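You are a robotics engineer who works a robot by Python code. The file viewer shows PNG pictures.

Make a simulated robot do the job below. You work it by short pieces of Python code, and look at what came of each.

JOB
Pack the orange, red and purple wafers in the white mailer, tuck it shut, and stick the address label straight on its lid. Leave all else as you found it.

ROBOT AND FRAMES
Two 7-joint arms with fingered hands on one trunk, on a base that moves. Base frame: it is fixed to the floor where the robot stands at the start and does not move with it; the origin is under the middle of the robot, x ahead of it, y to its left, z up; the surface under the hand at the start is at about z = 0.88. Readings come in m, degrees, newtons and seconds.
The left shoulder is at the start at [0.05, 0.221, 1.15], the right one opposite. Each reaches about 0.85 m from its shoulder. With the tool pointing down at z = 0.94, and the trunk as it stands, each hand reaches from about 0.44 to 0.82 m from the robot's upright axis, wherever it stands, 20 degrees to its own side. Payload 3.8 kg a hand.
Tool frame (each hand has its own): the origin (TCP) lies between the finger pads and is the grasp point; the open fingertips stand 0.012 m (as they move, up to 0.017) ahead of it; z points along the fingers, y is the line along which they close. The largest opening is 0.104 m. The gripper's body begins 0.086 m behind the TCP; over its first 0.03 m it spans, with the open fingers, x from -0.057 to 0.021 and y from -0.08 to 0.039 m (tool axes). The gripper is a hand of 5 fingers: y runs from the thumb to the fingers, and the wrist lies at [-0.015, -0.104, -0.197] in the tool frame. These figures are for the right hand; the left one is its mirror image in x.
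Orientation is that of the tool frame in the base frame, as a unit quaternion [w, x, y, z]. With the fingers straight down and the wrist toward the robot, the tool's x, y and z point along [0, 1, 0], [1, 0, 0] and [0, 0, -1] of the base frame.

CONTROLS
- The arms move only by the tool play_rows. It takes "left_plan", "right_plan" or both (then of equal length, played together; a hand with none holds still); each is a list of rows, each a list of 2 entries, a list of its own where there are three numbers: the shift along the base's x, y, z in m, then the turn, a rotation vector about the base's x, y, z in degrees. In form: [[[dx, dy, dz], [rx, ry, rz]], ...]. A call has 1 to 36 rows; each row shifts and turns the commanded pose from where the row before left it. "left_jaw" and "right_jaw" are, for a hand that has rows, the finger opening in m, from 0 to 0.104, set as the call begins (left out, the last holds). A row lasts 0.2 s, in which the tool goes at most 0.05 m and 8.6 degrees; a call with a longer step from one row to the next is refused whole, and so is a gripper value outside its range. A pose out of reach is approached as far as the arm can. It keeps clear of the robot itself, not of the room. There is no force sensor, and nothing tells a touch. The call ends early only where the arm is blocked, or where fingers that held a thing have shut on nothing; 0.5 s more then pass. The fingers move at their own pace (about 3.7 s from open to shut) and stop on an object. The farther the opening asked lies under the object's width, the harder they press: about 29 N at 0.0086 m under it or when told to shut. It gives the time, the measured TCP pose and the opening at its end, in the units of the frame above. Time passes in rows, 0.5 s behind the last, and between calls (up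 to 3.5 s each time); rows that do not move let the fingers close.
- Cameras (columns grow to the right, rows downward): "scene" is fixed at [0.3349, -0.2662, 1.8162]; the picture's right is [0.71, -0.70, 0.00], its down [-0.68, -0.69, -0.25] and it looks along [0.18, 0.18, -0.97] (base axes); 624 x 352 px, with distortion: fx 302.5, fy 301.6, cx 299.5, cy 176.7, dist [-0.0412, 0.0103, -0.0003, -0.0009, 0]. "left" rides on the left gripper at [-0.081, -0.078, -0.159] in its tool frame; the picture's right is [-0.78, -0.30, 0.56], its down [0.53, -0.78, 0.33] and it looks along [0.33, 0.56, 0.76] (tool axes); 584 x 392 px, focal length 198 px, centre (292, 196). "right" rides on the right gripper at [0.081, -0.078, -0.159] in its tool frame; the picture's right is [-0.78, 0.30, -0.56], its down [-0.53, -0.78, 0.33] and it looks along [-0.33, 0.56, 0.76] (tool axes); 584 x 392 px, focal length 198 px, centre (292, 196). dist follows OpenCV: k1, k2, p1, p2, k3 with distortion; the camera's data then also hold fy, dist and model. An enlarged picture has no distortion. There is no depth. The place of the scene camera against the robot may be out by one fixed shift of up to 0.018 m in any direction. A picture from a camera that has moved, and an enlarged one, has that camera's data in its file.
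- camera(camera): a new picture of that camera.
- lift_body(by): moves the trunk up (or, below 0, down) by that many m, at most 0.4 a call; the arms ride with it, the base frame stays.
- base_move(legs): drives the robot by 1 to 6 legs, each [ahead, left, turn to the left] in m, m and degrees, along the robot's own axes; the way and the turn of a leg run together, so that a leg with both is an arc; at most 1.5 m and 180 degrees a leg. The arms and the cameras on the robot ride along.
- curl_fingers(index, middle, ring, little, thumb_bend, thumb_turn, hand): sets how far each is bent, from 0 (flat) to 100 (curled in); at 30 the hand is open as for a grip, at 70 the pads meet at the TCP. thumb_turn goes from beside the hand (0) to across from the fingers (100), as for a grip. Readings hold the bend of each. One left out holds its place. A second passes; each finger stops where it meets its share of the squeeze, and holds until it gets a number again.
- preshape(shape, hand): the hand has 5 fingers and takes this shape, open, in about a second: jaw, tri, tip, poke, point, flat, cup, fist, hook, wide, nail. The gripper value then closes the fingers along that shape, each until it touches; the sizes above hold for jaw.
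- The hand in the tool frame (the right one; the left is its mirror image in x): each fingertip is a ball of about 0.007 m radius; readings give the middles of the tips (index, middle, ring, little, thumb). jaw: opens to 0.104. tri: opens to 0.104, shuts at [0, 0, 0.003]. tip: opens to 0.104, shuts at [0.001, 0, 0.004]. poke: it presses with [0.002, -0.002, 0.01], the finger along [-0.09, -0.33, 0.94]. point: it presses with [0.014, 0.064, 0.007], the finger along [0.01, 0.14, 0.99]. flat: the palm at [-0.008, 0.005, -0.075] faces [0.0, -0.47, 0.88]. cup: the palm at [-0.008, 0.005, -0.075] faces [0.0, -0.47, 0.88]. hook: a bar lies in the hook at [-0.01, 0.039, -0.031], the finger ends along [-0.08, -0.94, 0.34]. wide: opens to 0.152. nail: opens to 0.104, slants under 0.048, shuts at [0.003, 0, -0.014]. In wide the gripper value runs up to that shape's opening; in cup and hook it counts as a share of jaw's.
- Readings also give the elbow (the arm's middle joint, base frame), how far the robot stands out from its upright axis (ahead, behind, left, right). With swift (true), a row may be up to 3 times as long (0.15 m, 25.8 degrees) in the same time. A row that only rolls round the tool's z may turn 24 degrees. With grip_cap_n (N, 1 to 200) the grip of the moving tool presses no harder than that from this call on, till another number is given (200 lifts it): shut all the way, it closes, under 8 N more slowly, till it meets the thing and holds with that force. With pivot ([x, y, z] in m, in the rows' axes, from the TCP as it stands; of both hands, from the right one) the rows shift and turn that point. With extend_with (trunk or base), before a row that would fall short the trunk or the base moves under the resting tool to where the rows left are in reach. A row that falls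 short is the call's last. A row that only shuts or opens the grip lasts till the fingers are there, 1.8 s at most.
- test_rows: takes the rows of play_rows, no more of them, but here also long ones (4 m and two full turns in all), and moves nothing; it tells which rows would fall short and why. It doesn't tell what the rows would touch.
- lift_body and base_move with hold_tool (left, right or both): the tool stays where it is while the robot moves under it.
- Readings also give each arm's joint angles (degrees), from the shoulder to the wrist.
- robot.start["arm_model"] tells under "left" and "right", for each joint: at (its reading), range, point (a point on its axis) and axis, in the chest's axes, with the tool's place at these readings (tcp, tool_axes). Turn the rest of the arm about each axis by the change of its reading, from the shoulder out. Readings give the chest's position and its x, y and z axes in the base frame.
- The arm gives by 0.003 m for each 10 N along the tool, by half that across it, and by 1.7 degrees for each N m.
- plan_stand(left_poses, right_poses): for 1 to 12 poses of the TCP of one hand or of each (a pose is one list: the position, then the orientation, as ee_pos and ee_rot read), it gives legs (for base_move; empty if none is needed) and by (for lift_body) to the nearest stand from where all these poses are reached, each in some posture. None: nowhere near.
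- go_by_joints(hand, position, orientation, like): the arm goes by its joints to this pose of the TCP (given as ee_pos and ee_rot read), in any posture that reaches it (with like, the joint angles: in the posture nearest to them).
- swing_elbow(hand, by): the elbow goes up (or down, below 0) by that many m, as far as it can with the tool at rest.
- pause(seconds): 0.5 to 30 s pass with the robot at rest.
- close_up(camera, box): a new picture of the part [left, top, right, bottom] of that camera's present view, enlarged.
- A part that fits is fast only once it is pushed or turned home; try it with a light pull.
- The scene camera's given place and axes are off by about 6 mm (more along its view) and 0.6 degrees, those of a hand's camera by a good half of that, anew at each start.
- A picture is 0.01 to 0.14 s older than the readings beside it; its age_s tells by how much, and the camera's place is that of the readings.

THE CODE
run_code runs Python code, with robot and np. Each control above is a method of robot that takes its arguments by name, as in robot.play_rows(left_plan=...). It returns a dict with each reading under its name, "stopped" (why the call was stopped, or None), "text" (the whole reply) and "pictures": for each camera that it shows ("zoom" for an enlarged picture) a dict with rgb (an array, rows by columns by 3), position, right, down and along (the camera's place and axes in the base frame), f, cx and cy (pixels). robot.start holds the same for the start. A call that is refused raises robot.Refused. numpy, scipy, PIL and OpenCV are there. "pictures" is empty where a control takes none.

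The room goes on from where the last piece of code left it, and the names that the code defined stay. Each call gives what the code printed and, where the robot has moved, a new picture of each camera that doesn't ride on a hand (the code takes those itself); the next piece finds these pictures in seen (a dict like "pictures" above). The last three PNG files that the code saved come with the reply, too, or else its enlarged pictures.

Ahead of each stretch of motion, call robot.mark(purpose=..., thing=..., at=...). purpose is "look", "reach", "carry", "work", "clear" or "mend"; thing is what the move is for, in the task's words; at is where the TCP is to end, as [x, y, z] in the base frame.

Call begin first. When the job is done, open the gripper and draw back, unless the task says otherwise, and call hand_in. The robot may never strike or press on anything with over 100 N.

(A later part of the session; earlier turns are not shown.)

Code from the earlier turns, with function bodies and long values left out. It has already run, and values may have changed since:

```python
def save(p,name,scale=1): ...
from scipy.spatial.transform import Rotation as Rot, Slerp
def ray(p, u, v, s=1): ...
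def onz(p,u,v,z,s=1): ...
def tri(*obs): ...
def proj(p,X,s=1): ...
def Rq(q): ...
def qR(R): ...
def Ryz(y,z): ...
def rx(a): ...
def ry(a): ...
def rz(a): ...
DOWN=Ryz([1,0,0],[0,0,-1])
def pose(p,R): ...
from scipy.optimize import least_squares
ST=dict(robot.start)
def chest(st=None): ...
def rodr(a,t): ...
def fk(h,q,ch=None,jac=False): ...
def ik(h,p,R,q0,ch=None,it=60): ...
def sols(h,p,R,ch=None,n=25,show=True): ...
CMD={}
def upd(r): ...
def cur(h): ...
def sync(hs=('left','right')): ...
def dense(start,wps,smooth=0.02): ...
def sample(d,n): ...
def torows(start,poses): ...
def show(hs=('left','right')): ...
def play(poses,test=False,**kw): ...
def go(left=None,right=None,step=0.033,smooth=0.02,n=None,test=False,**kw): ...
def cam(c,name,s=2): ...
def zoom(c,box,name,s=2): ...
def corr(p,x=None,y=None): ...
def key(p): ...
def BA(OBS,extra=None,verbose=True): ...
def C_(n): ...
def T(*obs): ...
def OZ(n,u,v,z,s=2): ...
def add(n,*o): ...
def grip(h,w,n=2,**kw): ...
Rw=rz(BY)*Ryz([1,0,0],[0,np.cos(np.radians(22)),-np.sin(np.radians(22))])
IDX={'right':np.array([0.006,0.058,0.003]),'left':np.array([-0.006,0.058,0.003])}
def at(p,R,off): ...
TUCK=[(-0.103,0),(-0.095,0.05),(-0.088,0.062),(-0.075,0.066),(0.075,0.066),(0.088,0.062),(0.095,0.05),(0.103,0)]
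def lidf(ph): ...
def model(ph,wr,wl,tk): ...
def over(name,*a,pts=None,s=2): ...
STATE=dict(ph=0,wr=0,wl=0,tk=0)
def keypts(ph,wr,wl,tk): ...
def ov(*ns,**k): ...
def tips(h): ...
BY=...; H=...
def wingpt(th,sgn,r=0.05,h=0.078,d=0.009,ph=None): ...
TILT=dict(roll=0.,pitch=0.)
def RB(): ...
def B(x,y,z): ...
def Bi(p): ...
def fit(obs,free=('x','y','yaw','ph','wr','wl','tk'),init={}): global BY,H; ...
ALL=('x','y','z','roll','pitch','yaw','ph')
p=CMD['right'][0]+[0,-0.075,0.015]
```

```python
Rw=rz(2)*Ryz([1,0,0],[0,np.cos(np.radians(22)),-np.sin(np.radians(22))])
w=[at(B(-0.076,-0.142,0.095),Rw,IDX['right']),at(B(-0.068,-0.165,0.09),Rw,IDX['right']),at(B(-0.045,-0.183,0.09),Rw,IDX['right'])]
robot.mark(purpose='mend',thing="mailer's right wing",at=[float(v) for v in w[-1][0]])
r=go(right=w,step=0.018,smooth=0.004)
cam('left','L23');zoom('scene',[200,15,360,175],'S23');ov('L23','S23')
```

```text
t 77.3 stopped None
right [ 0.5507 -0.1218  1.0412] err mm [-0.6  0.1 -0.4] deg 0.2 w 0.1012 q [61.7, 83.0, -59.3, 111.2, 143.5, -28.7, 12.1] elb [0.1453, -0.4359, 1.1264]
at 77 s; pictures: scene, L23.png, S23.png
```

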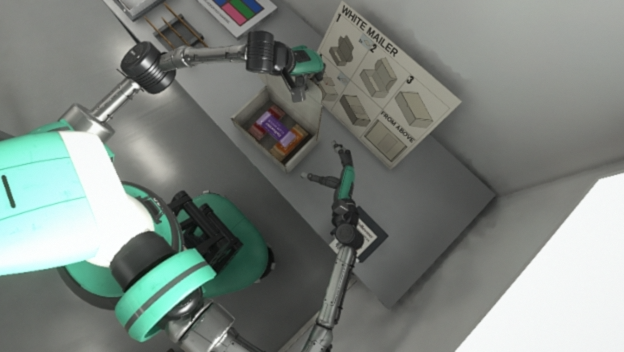

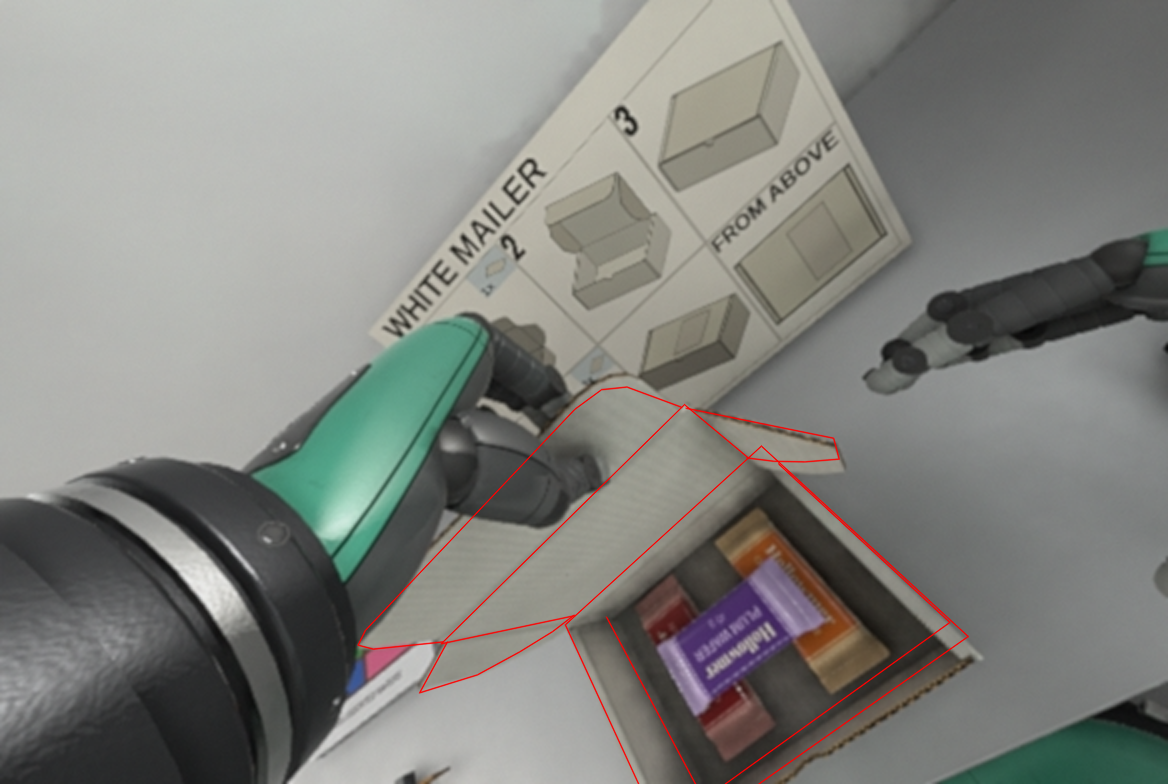

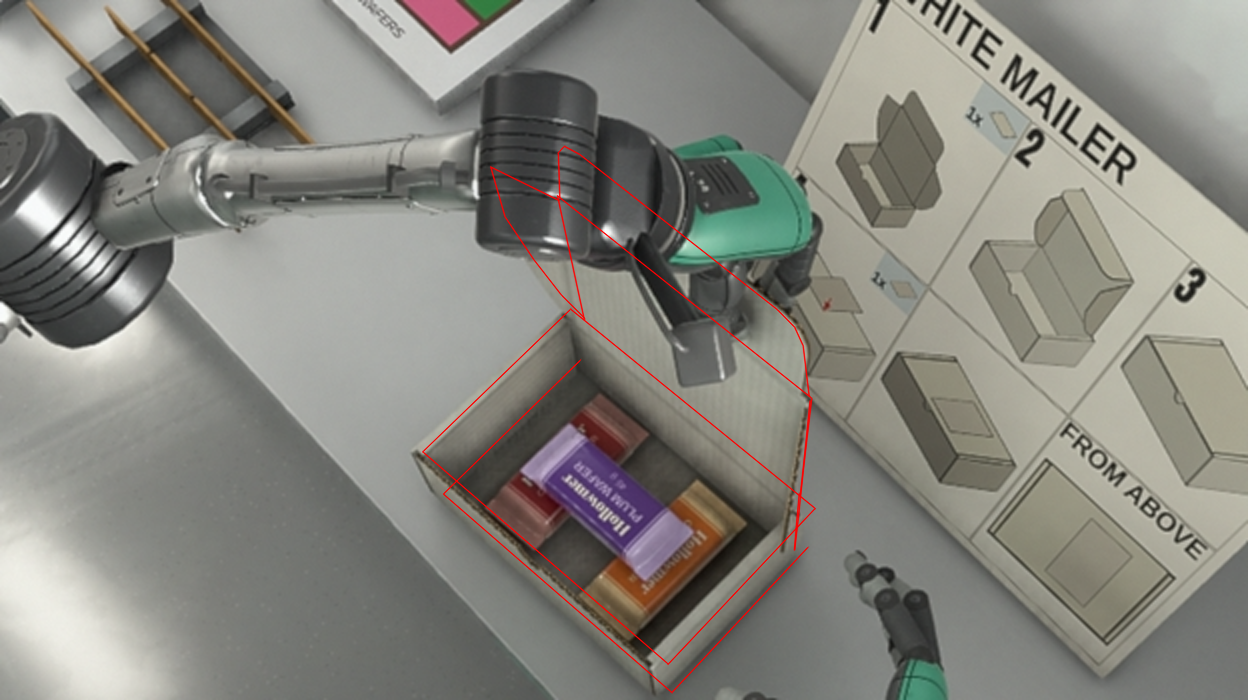

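```python
fit([('FRt','L23',984,659),('lidR','L23',688,404),('wRt','L23',833,446),('wRl','L23',845,470),('FLt','S23',413,453),('BLt','S23',563,313),('lidR','S23',808,398),('FRt','S23',654,669),('wLt','L23',417,690),('wRl','S23',783,551)],free=('x','y','yaw','ph','wr'))
upd(robot.curl_fingers(index=30,middle=30,ring=30,little=30,thumb_bend=30,hand='right'))
w=[at(wingpt(t,-1,r=0.048,h=0.088,d=d),Rw,IDX['right']) for t,d in [(52,.02),(55,.009),(65,.009),(75,.009),(85,.009),(95,.009),(105,.009),(113,.009)]]
robot.mark(purpose='work',thing="mailer's right wing",at=[float(v) for v in w[-1][0]])
r=go(right=w,step=0.012,smooth=0.002);print(ST['right_bend'])
STATE['wr']=110
cam('left','L24');cam('right','R24');zoom('scene',[200,15,360,175],'S24');ov('L24','R24','S24')
```

```text
{'x': 632.8, 'y': 71.8, 'z': 956.0, 'roll': 0.0, 'pitch': 0.0, 'yaw': 3.2, 'ph': -1.8, 'wr': 55.1, 'wl': 0.8, 'tk': 0.0} [1.9 2.  0.9 0.2 0.4 0.2 1.  0.4 0.4 1. ]
t 80.9 stopped None
right [ 0.5357 -0.0332  1.0411] err mm [ 0.3 -2.   0.1] deg 0.4 w 0.1019 q [72.9, 76.8, -71.5, 121.3, 111.8, -17.5, 45.1] elb [0.1804, -0.428, 1.1192]
[30.0, 30.0, 30.0, 31.0, 30.0, 97.0]
at 81 s; pictures: scene, L24.png, R24.png, S24.png
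```

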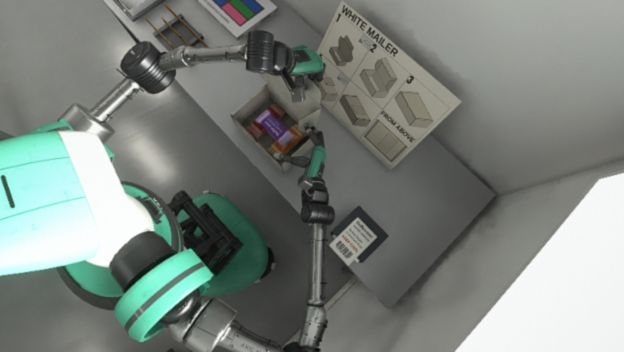

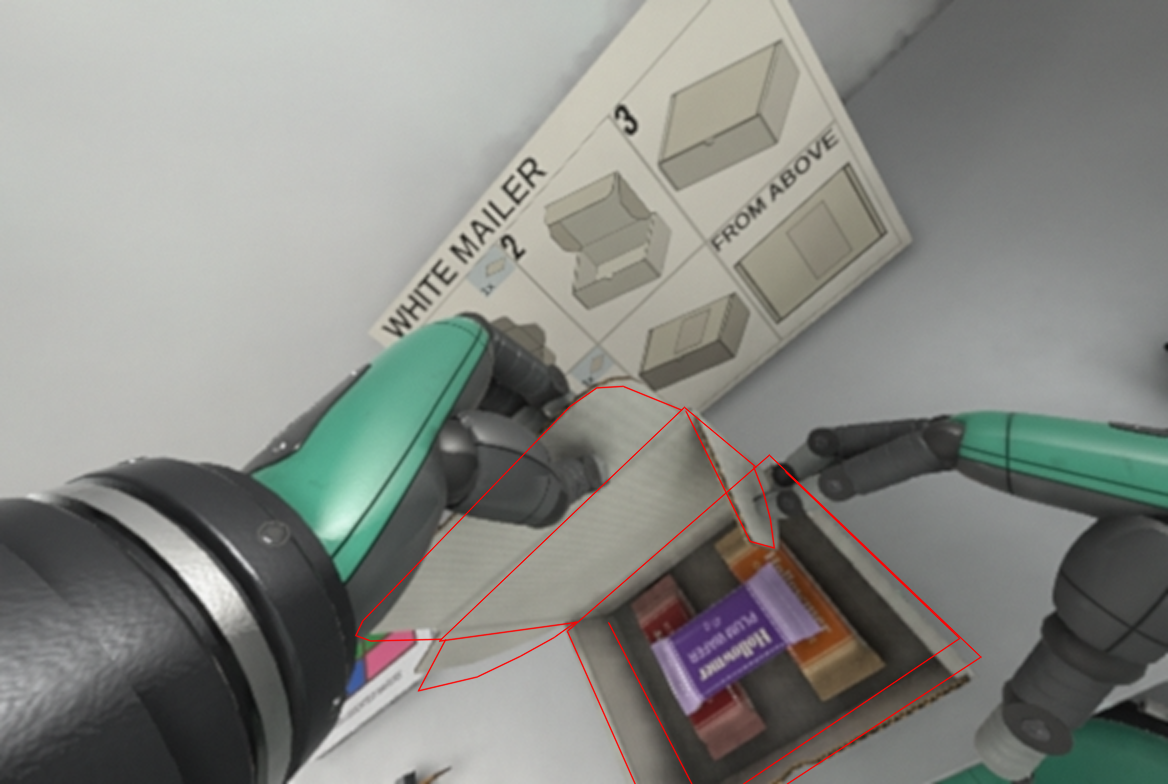

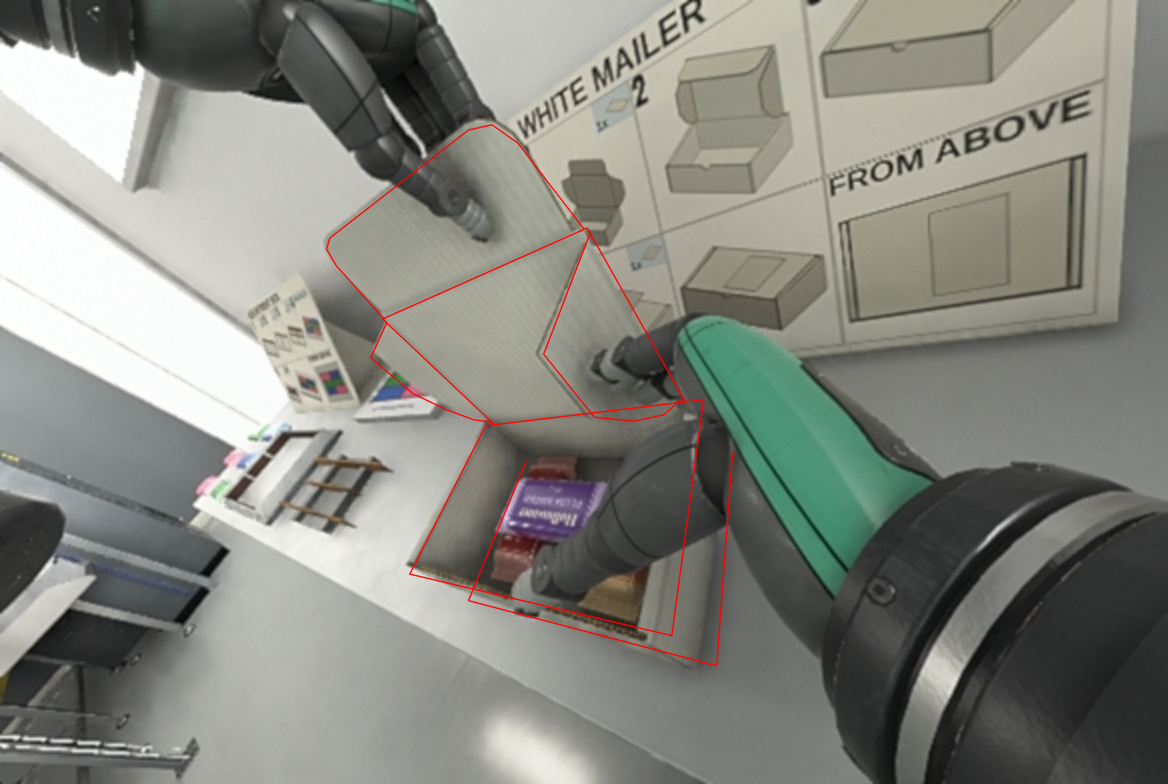

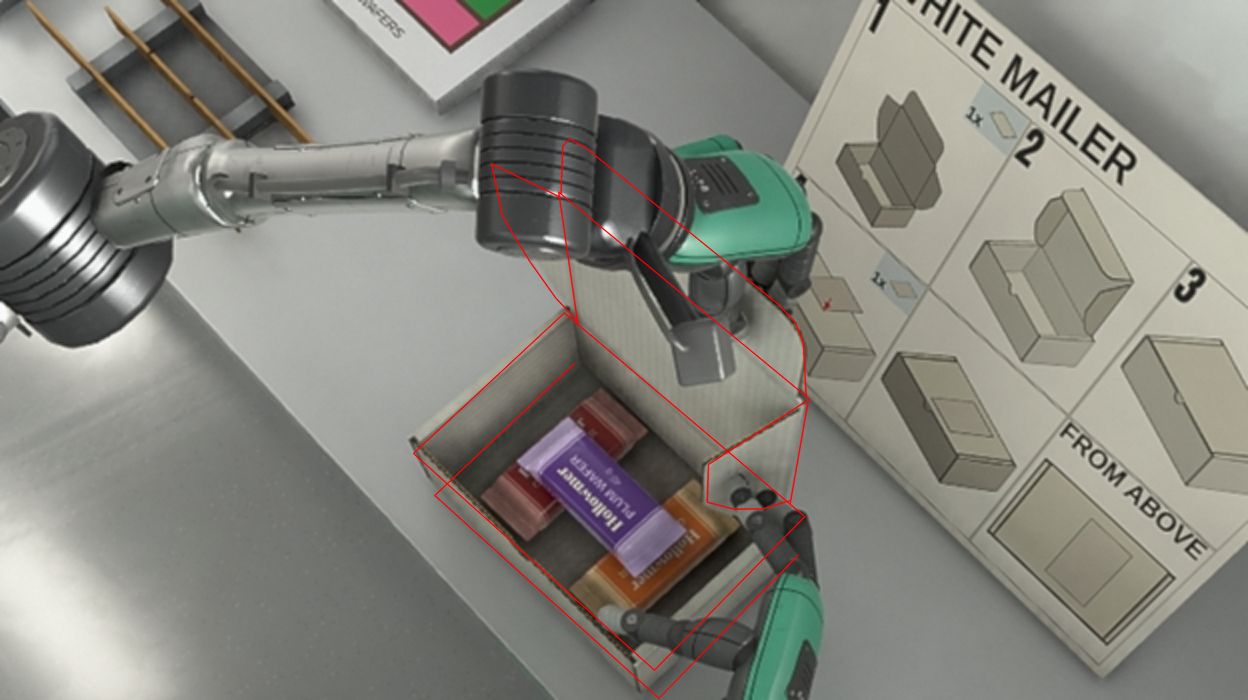

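```python
fit([('FRt','L24',978,678),('lidR','L24',688,409),('wRt','L24',747,543),('FLt','S24',408,440),('BLt','S24',566,305),('lidR','S24',802,397),('FRt','S24',639,666),('wLt','L24',421,675),('wRt','R24',537,352),('wRt','S24',704,464),('FLt','R24',405,565)],free=ALL+('wr',))
w=[at(B(-0.04,-0.16,0.092),Rw,IDX['right'])]
robot.mark(purpose='clear',thing="mailer's right wing",at=[float(v) for v in w[-1][0]])
r=go(right=w,step=0.018)
cam('left','L25');cam('right','R25');zoom('scene',[200,15,360,175],'S25');ov('L25','R25','S25')
```

```text
{'x': 632.3, 'y': 73.3, 'z': 956.9, 'roll': -0.0, 'pitch': 0.8, 'yaw': 0.7, 'ph': -2.2, 'wr': 107.5, 'wl': 0.8, 'tk': 0.0} [0.2 1.8 2.2 1.2 1.6 2.4 0.3 5.2 1.4 0.4 0.4]
t 82.6 stopped None
right [ 0.5372 -0.0944  1.048 ] err mm [-0.5 -0.2  3. ] deg 0.2 w 0.1017 q [64.2, 83.3, -62.0, 116.7, 137.4, -24.3, 19.3] elb [0.1522, -0.4361, 1.1292]
at 83 s; pictures: scene, L25.png, R25.png, S25.png
```

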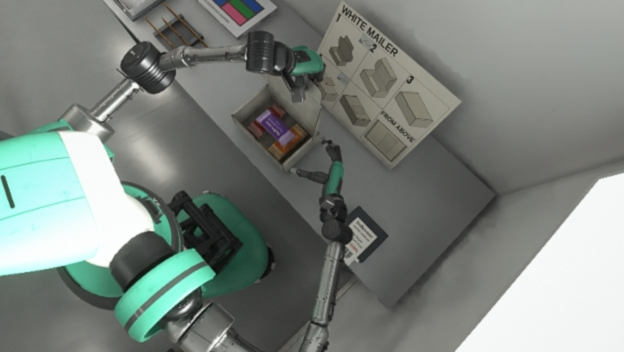

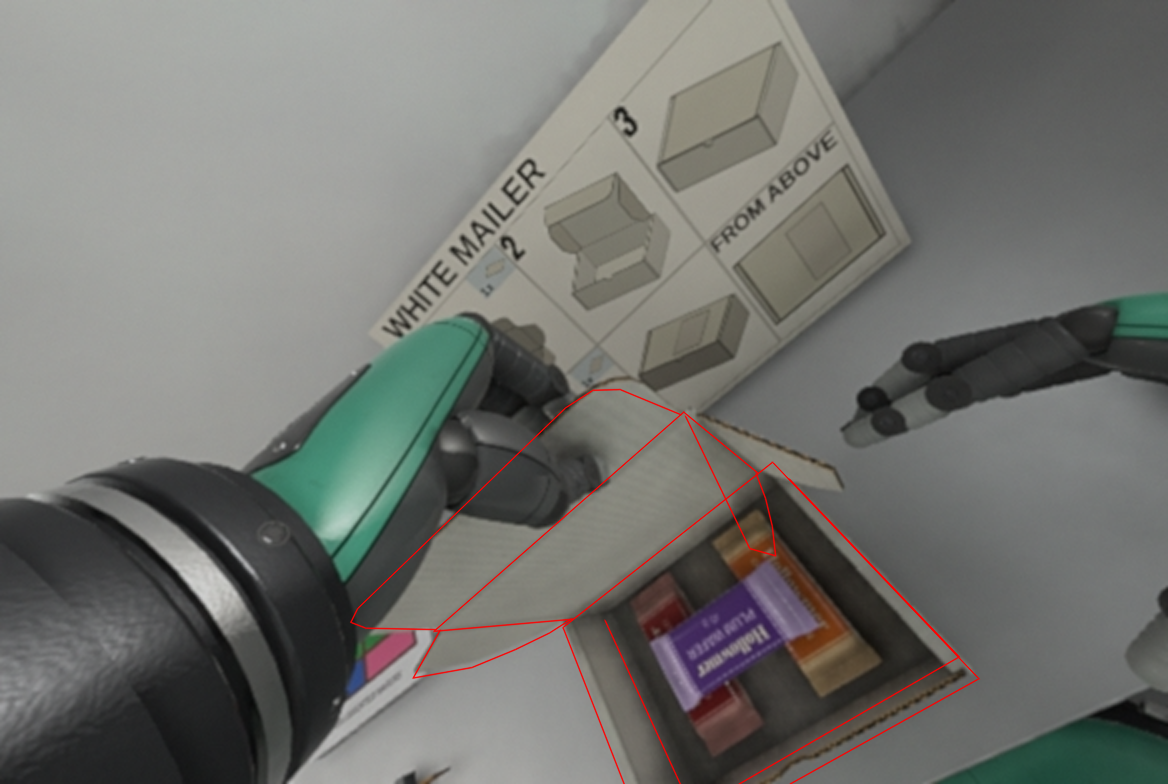

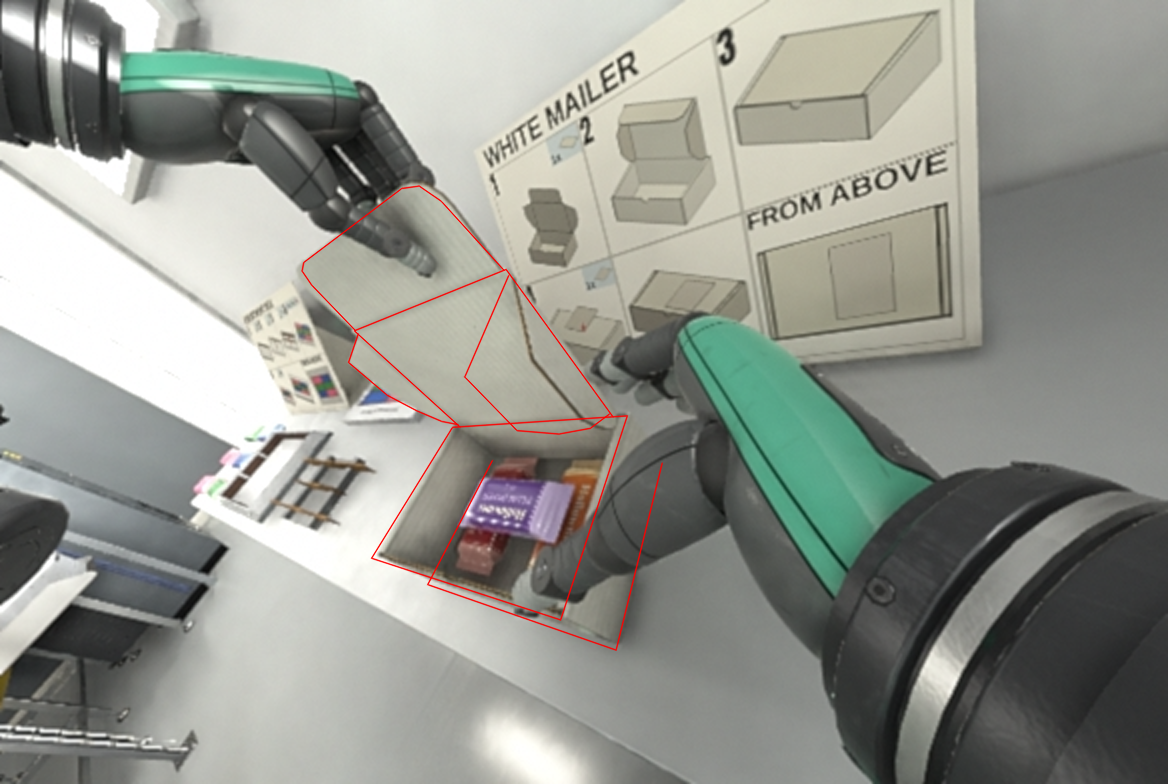

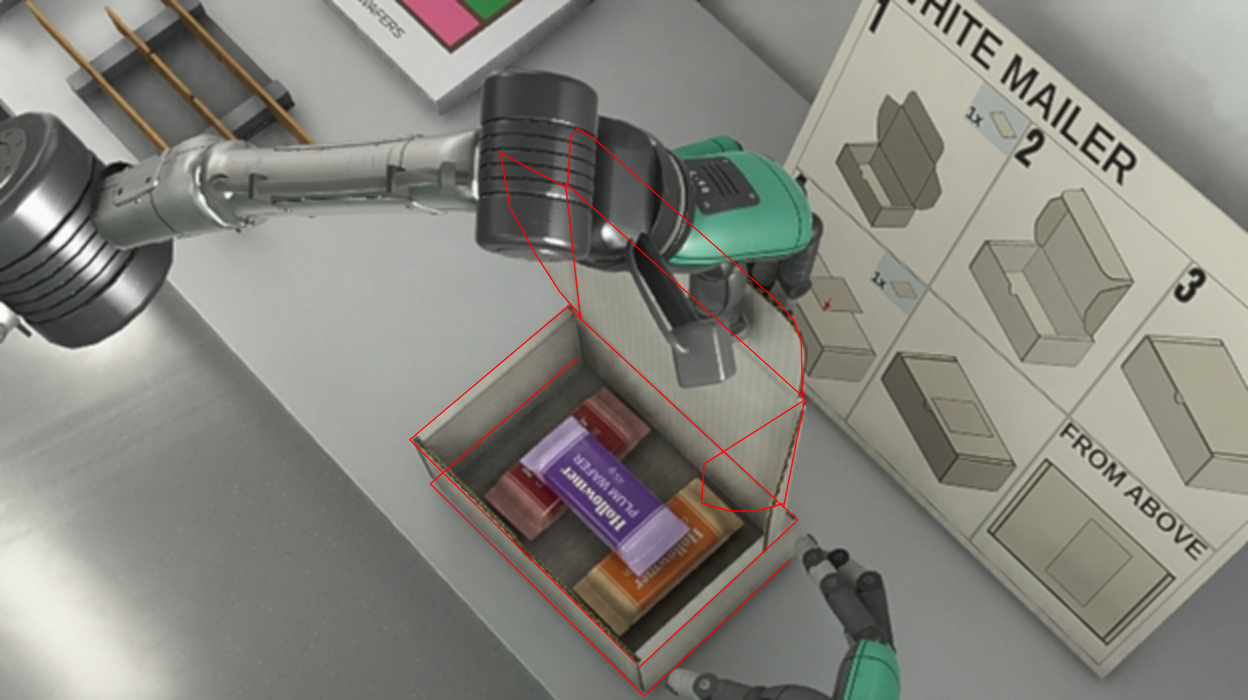

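```python
fit([('FRt','L25',974,673),('lidR','L25',690,408),('wRt','L25',832,466),('wRl','L25',843,489),('FLt','S25',413,440),('BLt','S25',568,305),('lidR','S25',804,397),('FRt','S25',641,664),('wLt','L25',418,677),('wRt','R25',532,358),('wRl','S25',764,551),('FLt','R25',377,556)],free=('x','y','yaw','ph','wr'))
def Rwing(sgn,yaw): return rz(BY+sgn*yaw)*Ryz([1,0,0],[0,-sgn*np.cos(np.radians(22)),-np.sin(np.radians(22))])
def wingpose(t,sgn,r=0.05,h=0.10,d=0.009):
    return at(wingpt(t,sgn,r=r,h=h,d=d),Rwing(sgn,np.interp(t,[70,160],[0,35])),IDX['right' if sgn<0 else 'left'])
w=[wingpose(t,-1) for t in range(58,169,10)]
robot.mark(purpose='work',thing="mailer's right wing",at=[float(v) for v in w[-1][0]])
r=go(right=w,step=0.016,smooth=0.003);print(ST['right_bend'])
STATE['wr']=160
cam('left','L26');cam('right','R26');zoom('scene',[200,15,360,175],'S26');ov('L26','R26','S26')
```

```text
{'x': 634.6, 'y': 73.1, 'z': 956.0, 'roll': 0.0, 'pitch': 0.0, 'yaw': 0.7, 'ph': -1.9, 'wr': 60.0, 'wl': 0.8, 'tk': 0.0} [0.5 2.7 1.6 0.2 0.1 0.9 1.7 0.8 2.8 1.  1.7 1.4]
t 86.1 stopped None
right [0.5686 0.0435 1.054 ] err mm [-0.1 -0.9  1.9] deg 0.3 w 0.1 q [70.4, 51.8, -69.5, 133.0, 10.8, -65.4, 146.3] elb [0.2749, -0.3593, 1.0644]
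[32.0, 30.0, 30.0, 31.0, 30.0, 97.0]
at 86 s; pictures: scene, L26.png, R26.png, S26.png
```

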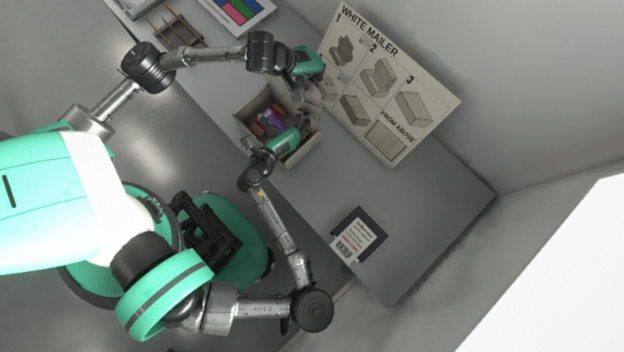

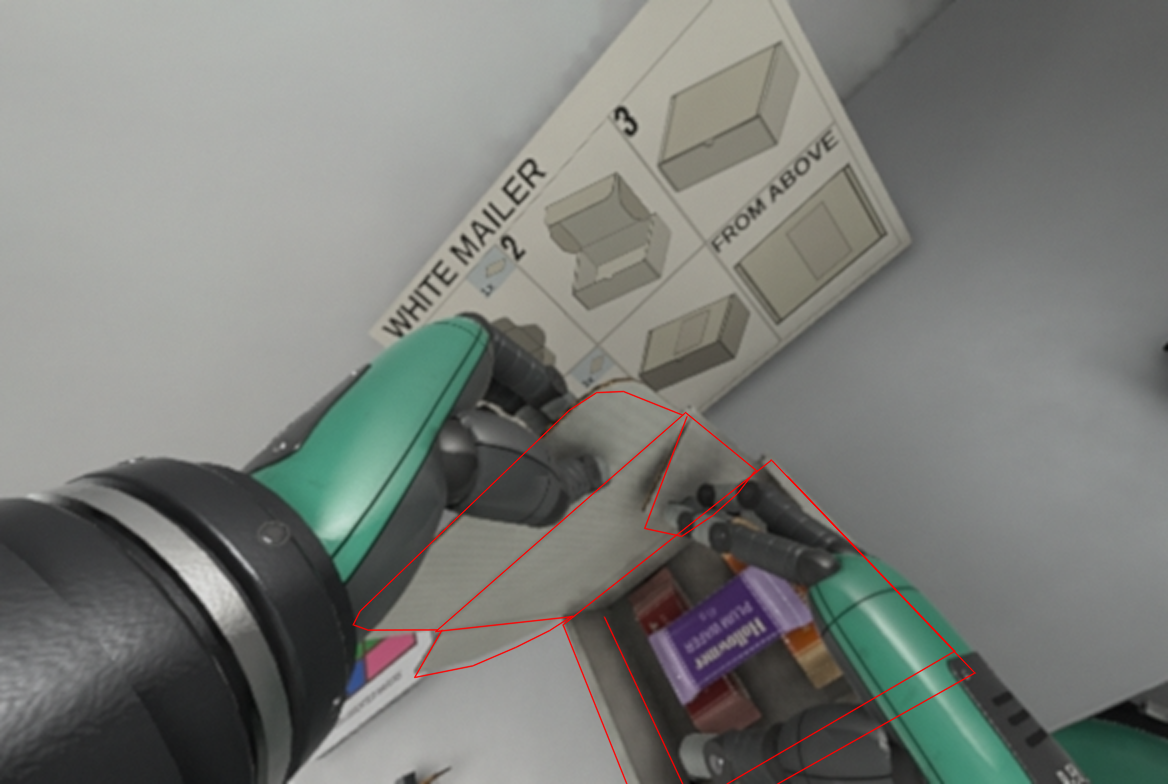

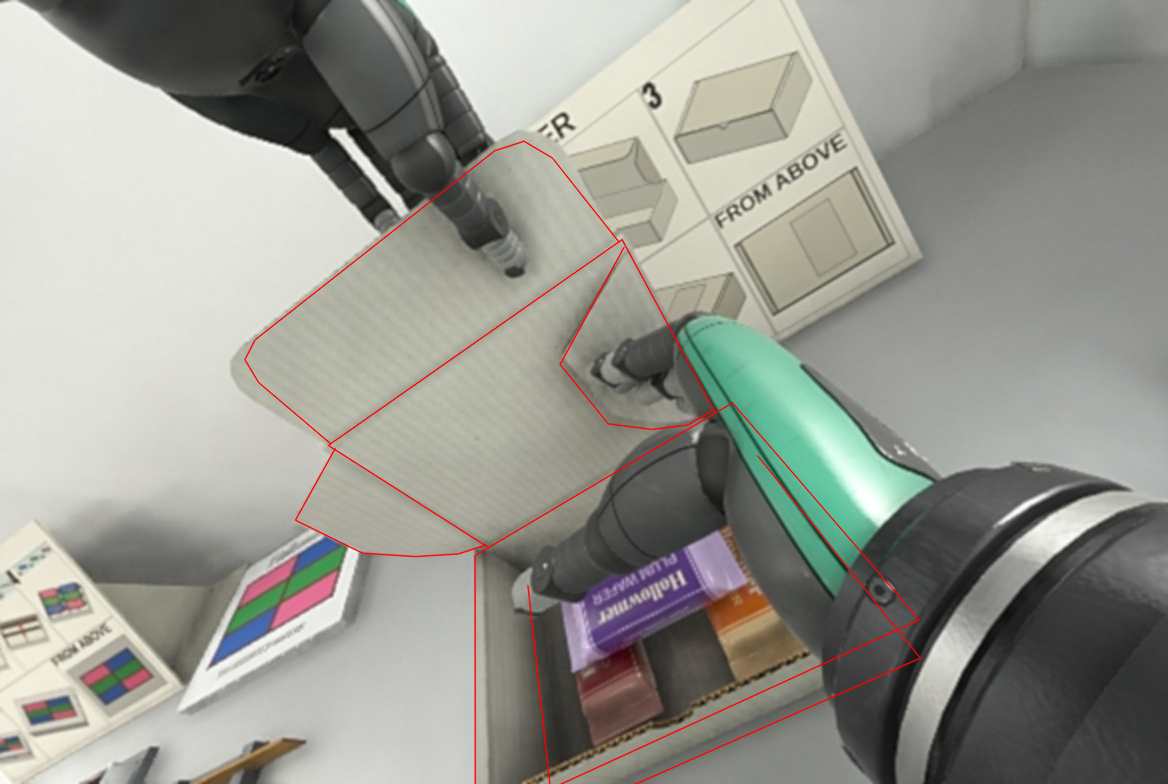

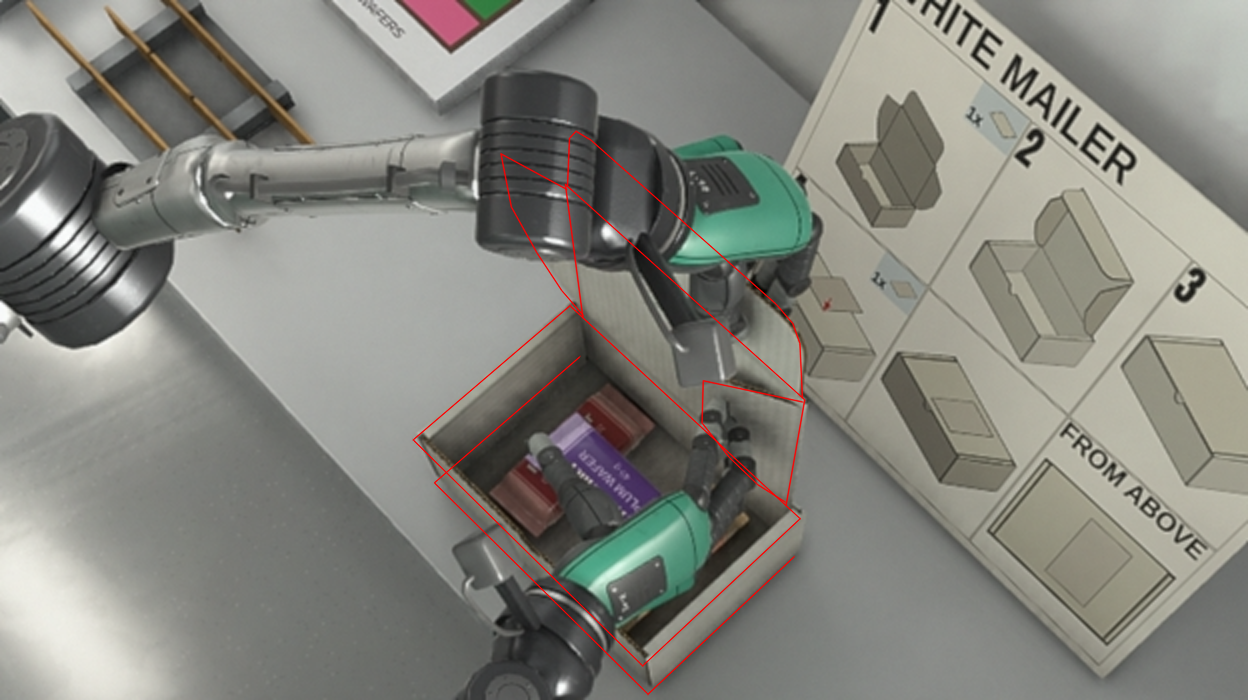

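```python
w=[wingpose(t,-1,r=0.052) for t in range(158,80,-10)]+[wingpose(85,-1,r=0.052,d=0.035)]
robot.mark(purpose='clear',thing="mailer's right wing",at=[float(v) for v in w[-1][0]])
r=go(right=w,step=0.022,smooth=0.003)
STATE['wr']=100
cam('left','L27');cam('right','R27');zoom('scene',[200,15,360,175],'S27');ov('L27','R27','S27')
```

```text
t 88.7 stopped None
right [ 0.5331 -0.0721  1.056 ] err mm [ 0.2 -1.4  2.9] deg 0.2 w 0.0938 q [79.0, 85.1, -76.3, 125.6, 105.0, -15.1, 56.1] elb [0.1458, -0.4389, 1.1386]
at 89 s; pictures: scene, L27.png, R27.png, S27.png
```

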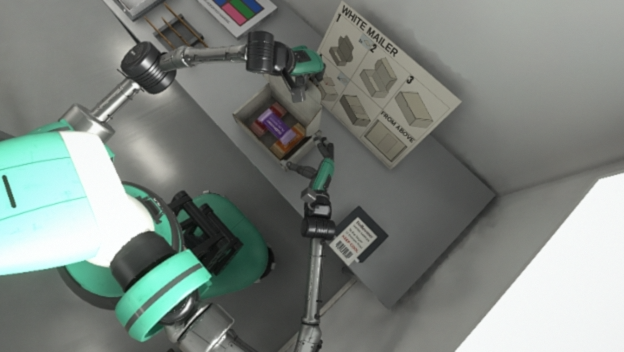

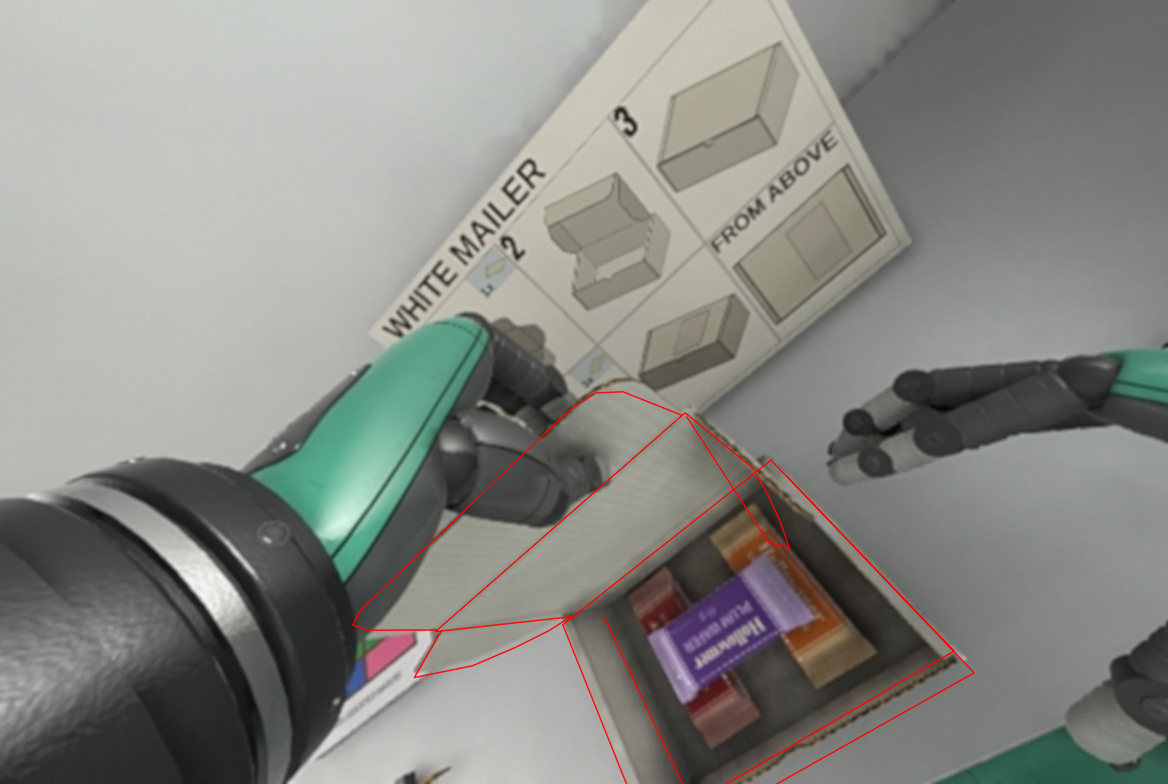

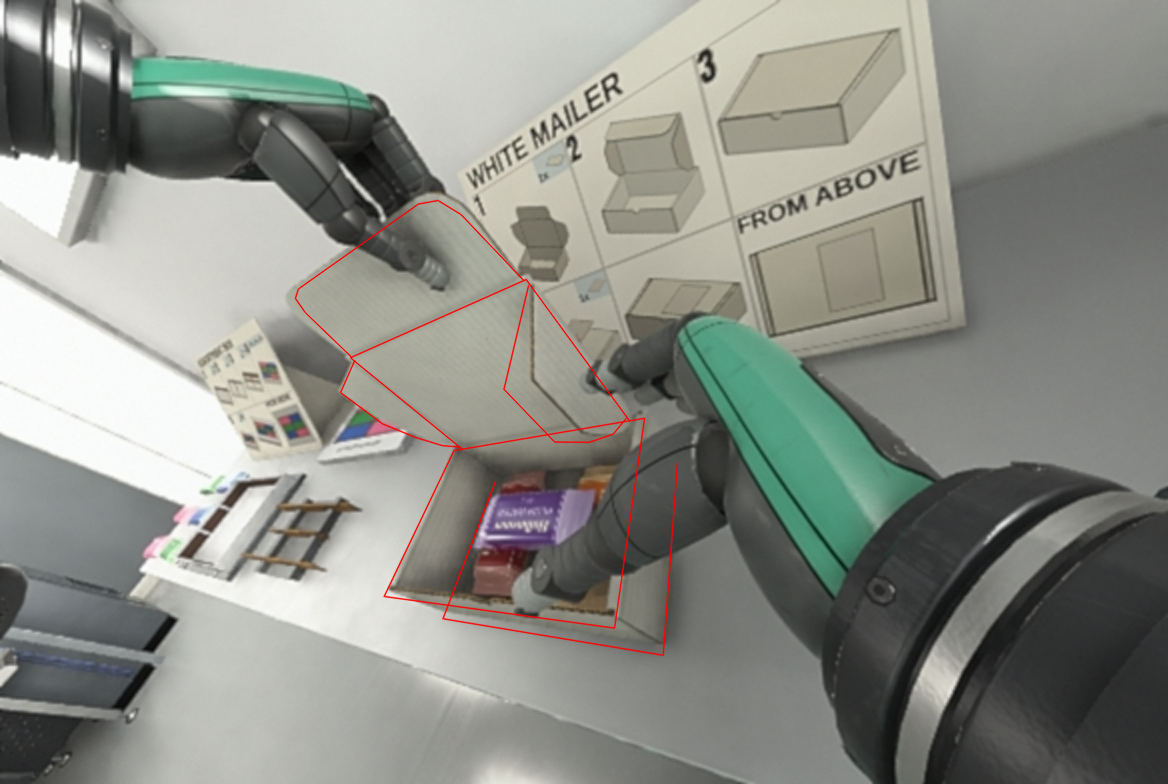

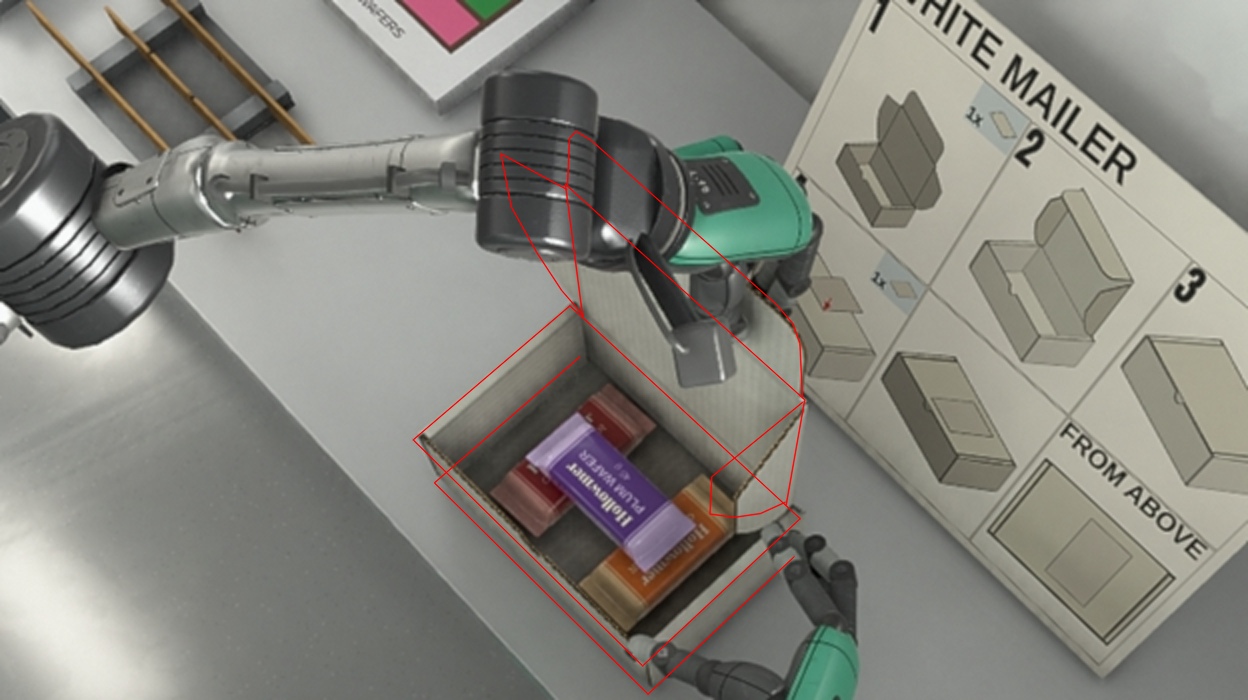

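```python
fit([('FRt','L27',968,659),('lidR','L27',689,406),('FLt','S27',418,438),('BLt','S27',572,301),('lidR','S27',805,397),('BRt','S27',803,511),('wLt','L27',417,679),('wRt','R27',532,378),('wRl','R27',583,433),('wRt','S27',733,498),('wRl','S27',735,533),('FLt','R27',389,590),('FRb','R27',664,644)],free=('x','y','yaw','ph','wr'))
zoom('scene',[290,100,335,150],'S27a');zoom('left',[330,190,500,350],'L27a');zoom('right',[130,80,340,240],'R27a')
```

```text
{'x': 639.7, 'y': 73.3, 'z': 956.0, 'roll': 0.0, 'pitch': 0.0, 'yaw': 1.4, 'ph': 0.2, 'wr': 83.0, 'wl': 0.8, 'tk': 0.0} [2.  3.1 0.5 1.3 1.1 2.  2.  2.7 1.5 1.9 0.6 1.8 0.3]
at 89 s; pictures: S27a.png, L27a.png, R27a.png
```

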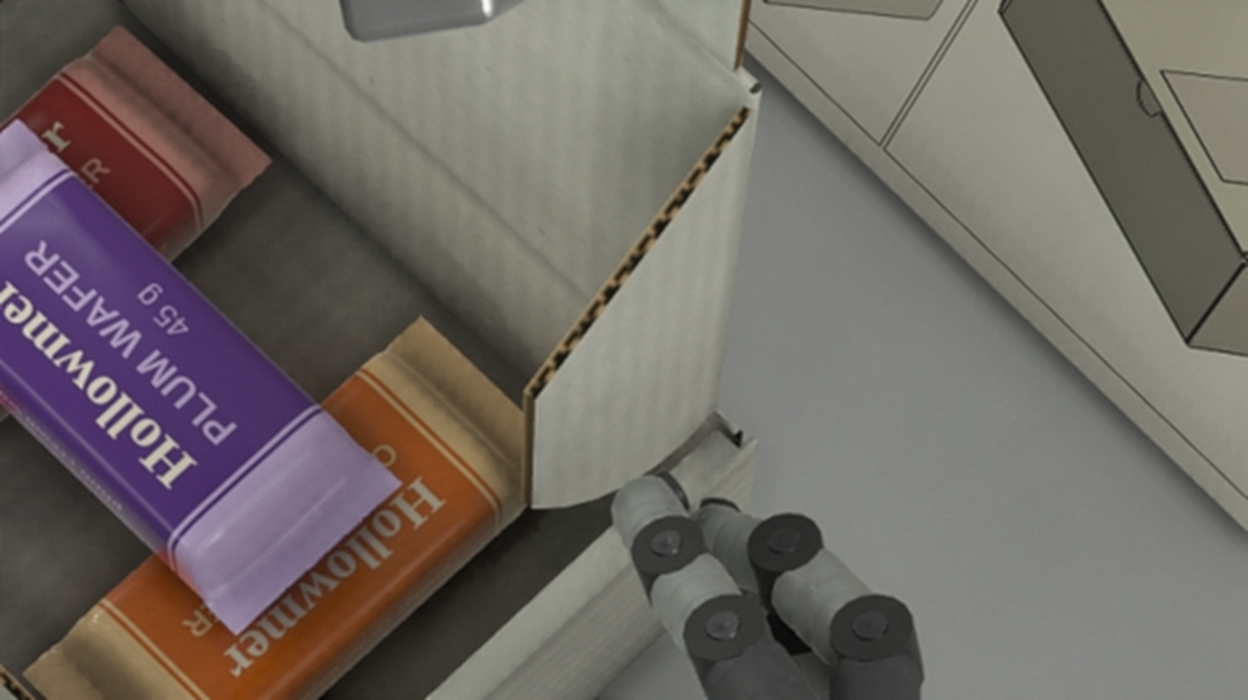

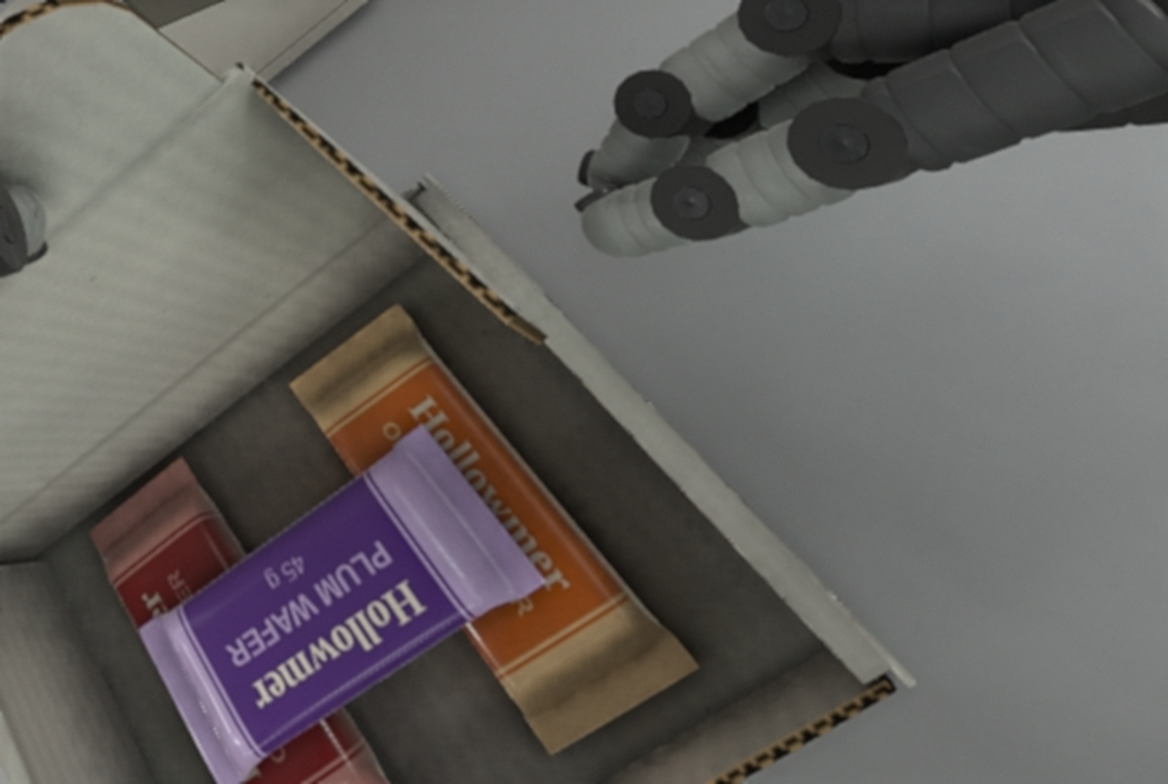

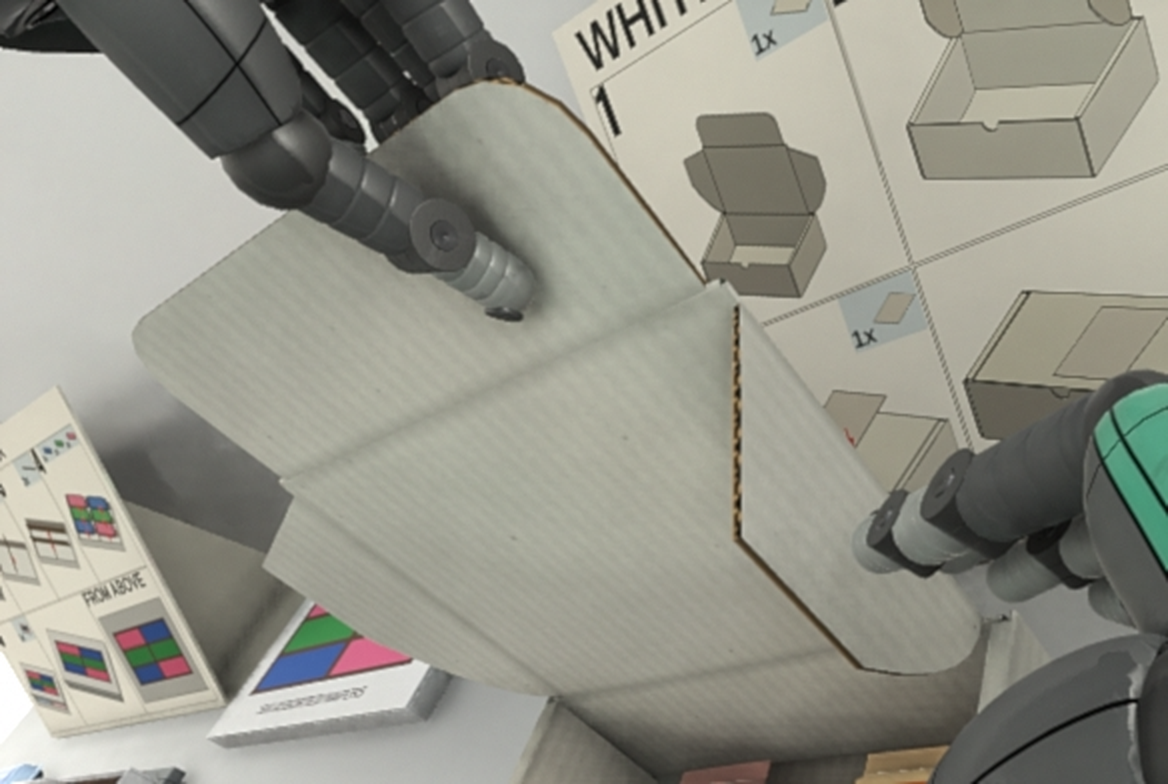

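```python
TUCK[:]=[(-0.103,0),(-0.097,0.055),(-0.091,0.066),(-0.078,0.070),(0.078,0.070),(0.091,0.066),(0.097,0.055),(0.103,0)];TL=0.070
robot.mark(purpose='clear',thing="mailer's front flap",at=[float(v) for v in B(0,-0.05,0.25)])
grip('left',0.05,1)
RgR=rz(BY+9)*DOWN
Rl0=CMD['left'][1];RL=Rwing(1,0);RR=CMD['right'][1]
def mid(a,b,f): return Slerp([0,1],Rot.concatenate([a,b]))(f)
wl=[(B(0,-0.055,0.255),Rl0),(B(-0.02,0.10,0.265),mid(Rl0,RL,.15)),(B(-0.04,0.235,0.21),mid(Rl0,RL,.65)),at(B(0.022,0.215,0.10),RL,IDX['left']),at(B(0.018,0.156,0.10),RL,IDX['left'])]
wr_=[(B(-0.11,-0.19,0.13),RR),(B(-0.09,-0.19,0.24),mid(RR,RgR,.6)),(B(-0.01,-0.04,0.262),RgR),(B(0.001,0.055,0.252),RgR),(B(0.001,0.055,0.178),RgR)]
for a,b in zip(sample(dense(CMD['left'],wl,.012),22),sample(dense(CMD['right'],wr_,.012),22)): print(Bi(a[0]),Bi(b[0]),round(np.linalg.norm(a[0]+a[1].apply([-.081,-.078,-.159])-b[0]-b[1].apply([.081,-.078,-.159])),3))
go(left=wl,right=wr_,smooth=0.012,n=22,test=True)
cam('right','R28');ov('R28')
```

```text
t 90.8 None [[-0.0054, 0.0327, 0.0038], [0.011, 0.0312, 0.0044], [0.0268, 0.032, -0.0001], [0.0423, 0.0352, -0.0121], [0.0001, -0.0328, 0.0027]] [51.0, 51.0, 51.0, 50.0, 52.0, 100.0]
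left [0.64   0.016  1.1338] err mm [-2.  -0.6 -0.2] deg 0.2 w 0.048 q [102.7, 6.7, -63.6, 70.1, 56.1, -92.2, 45.5] elb [0.3808, 0.3014, 1.1859]
[ 0.0007 -0.0565  0.1892] [-0.1103 -0.1511  0.1037] 0.208
[ 0.0005 -0.056   0.2116] [-0.1101 -0.1704  0.1168] 0.226
[ 0.0001 -0.0548  0.2391] [-0.1091 -0.1879  0.1335] 0.24
[-0.0017 -0.0416  0.255 ] [-0.1062 -0.19    0.1511] 0.235
[-0.0052 -0.0147  0.2576] [-0.103  -0.19    0.1688] 0.234
[-0.0088  0.0131  0.2594] [-0.0997 -0.19    0.1864] 0.238
[-0.0124  0.0409  0.2612] [-0.0965 -0.19    0.2041] 0.244
[-0.016   0.0686  0.263 ] [-0.0933 -0.19    0.2218] 0.253
[-0.0195  0.0961  0.2634] [-0.0886 -0.1862  0.2374] 0.262
[-0.0232  0.1219  0.256 ] [-0.0768 -0.1652  0.2436] 0.263
[-0.027   0.1471  0.2458] [-0.0631 -0.1396  0.2474] 0.265
[-0.0307  0.1723  0.2355] [-0.0495 -0.1141  0.2511] 0.269
[-0.0344  0.1975  0.2253] [-0.0359 -0.0885  0.2549] 0.274
[-0.0381  0.2219  0.2145] [-0.0222 -0.0629  0.2586] 0.28
[-0.0394  0.2324  0.1953] [-0.0108 -0.0366  0.2609] 0.276
[-0.0385  0.2295  0.168 ] [-0.0063 -0.0081  0.2586] 0.268
[-0.0376  0.2259  0.1402] [-0.003   0.0208  0.2556] 0.265
[-0.0366  0.2219  0.1128] [0.0001 0.0472 0.2502] 0.267
[-0.0369  0.208   0.0967] [0.001  0.0549 0.228 ] 0.256
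[-0.0384  0.185   0.0956] [0.001  0.055  0.2031] 0.224
[-0.0395  0.169   0.0956] [0.001  0.055  0.1864] 0.202
[-0.04    0.161   0.0956] [0.001 0.055 0.178] 0.191
TEST every row is in reach
left fingertips at the last pose, as now bent (base frame): [[0.628, 0.229, 1.055], [0.627, 0.235, 1.04], [0.627, 0.245, 1.026], [0.63, 0.262, 1.017], [0.562, 0.23, 1.05]]
right fingertips at the last pose, as now bent (base frame): [[0.679, 0.141, 1.129], [0.699, 0.128, 1.132], [0.703, 0.112, 1.136], [0.703, 0.097, 1.155], [0.58, 0.117, 1.134]]
at 91 s; pictures: scene, R28.png
```

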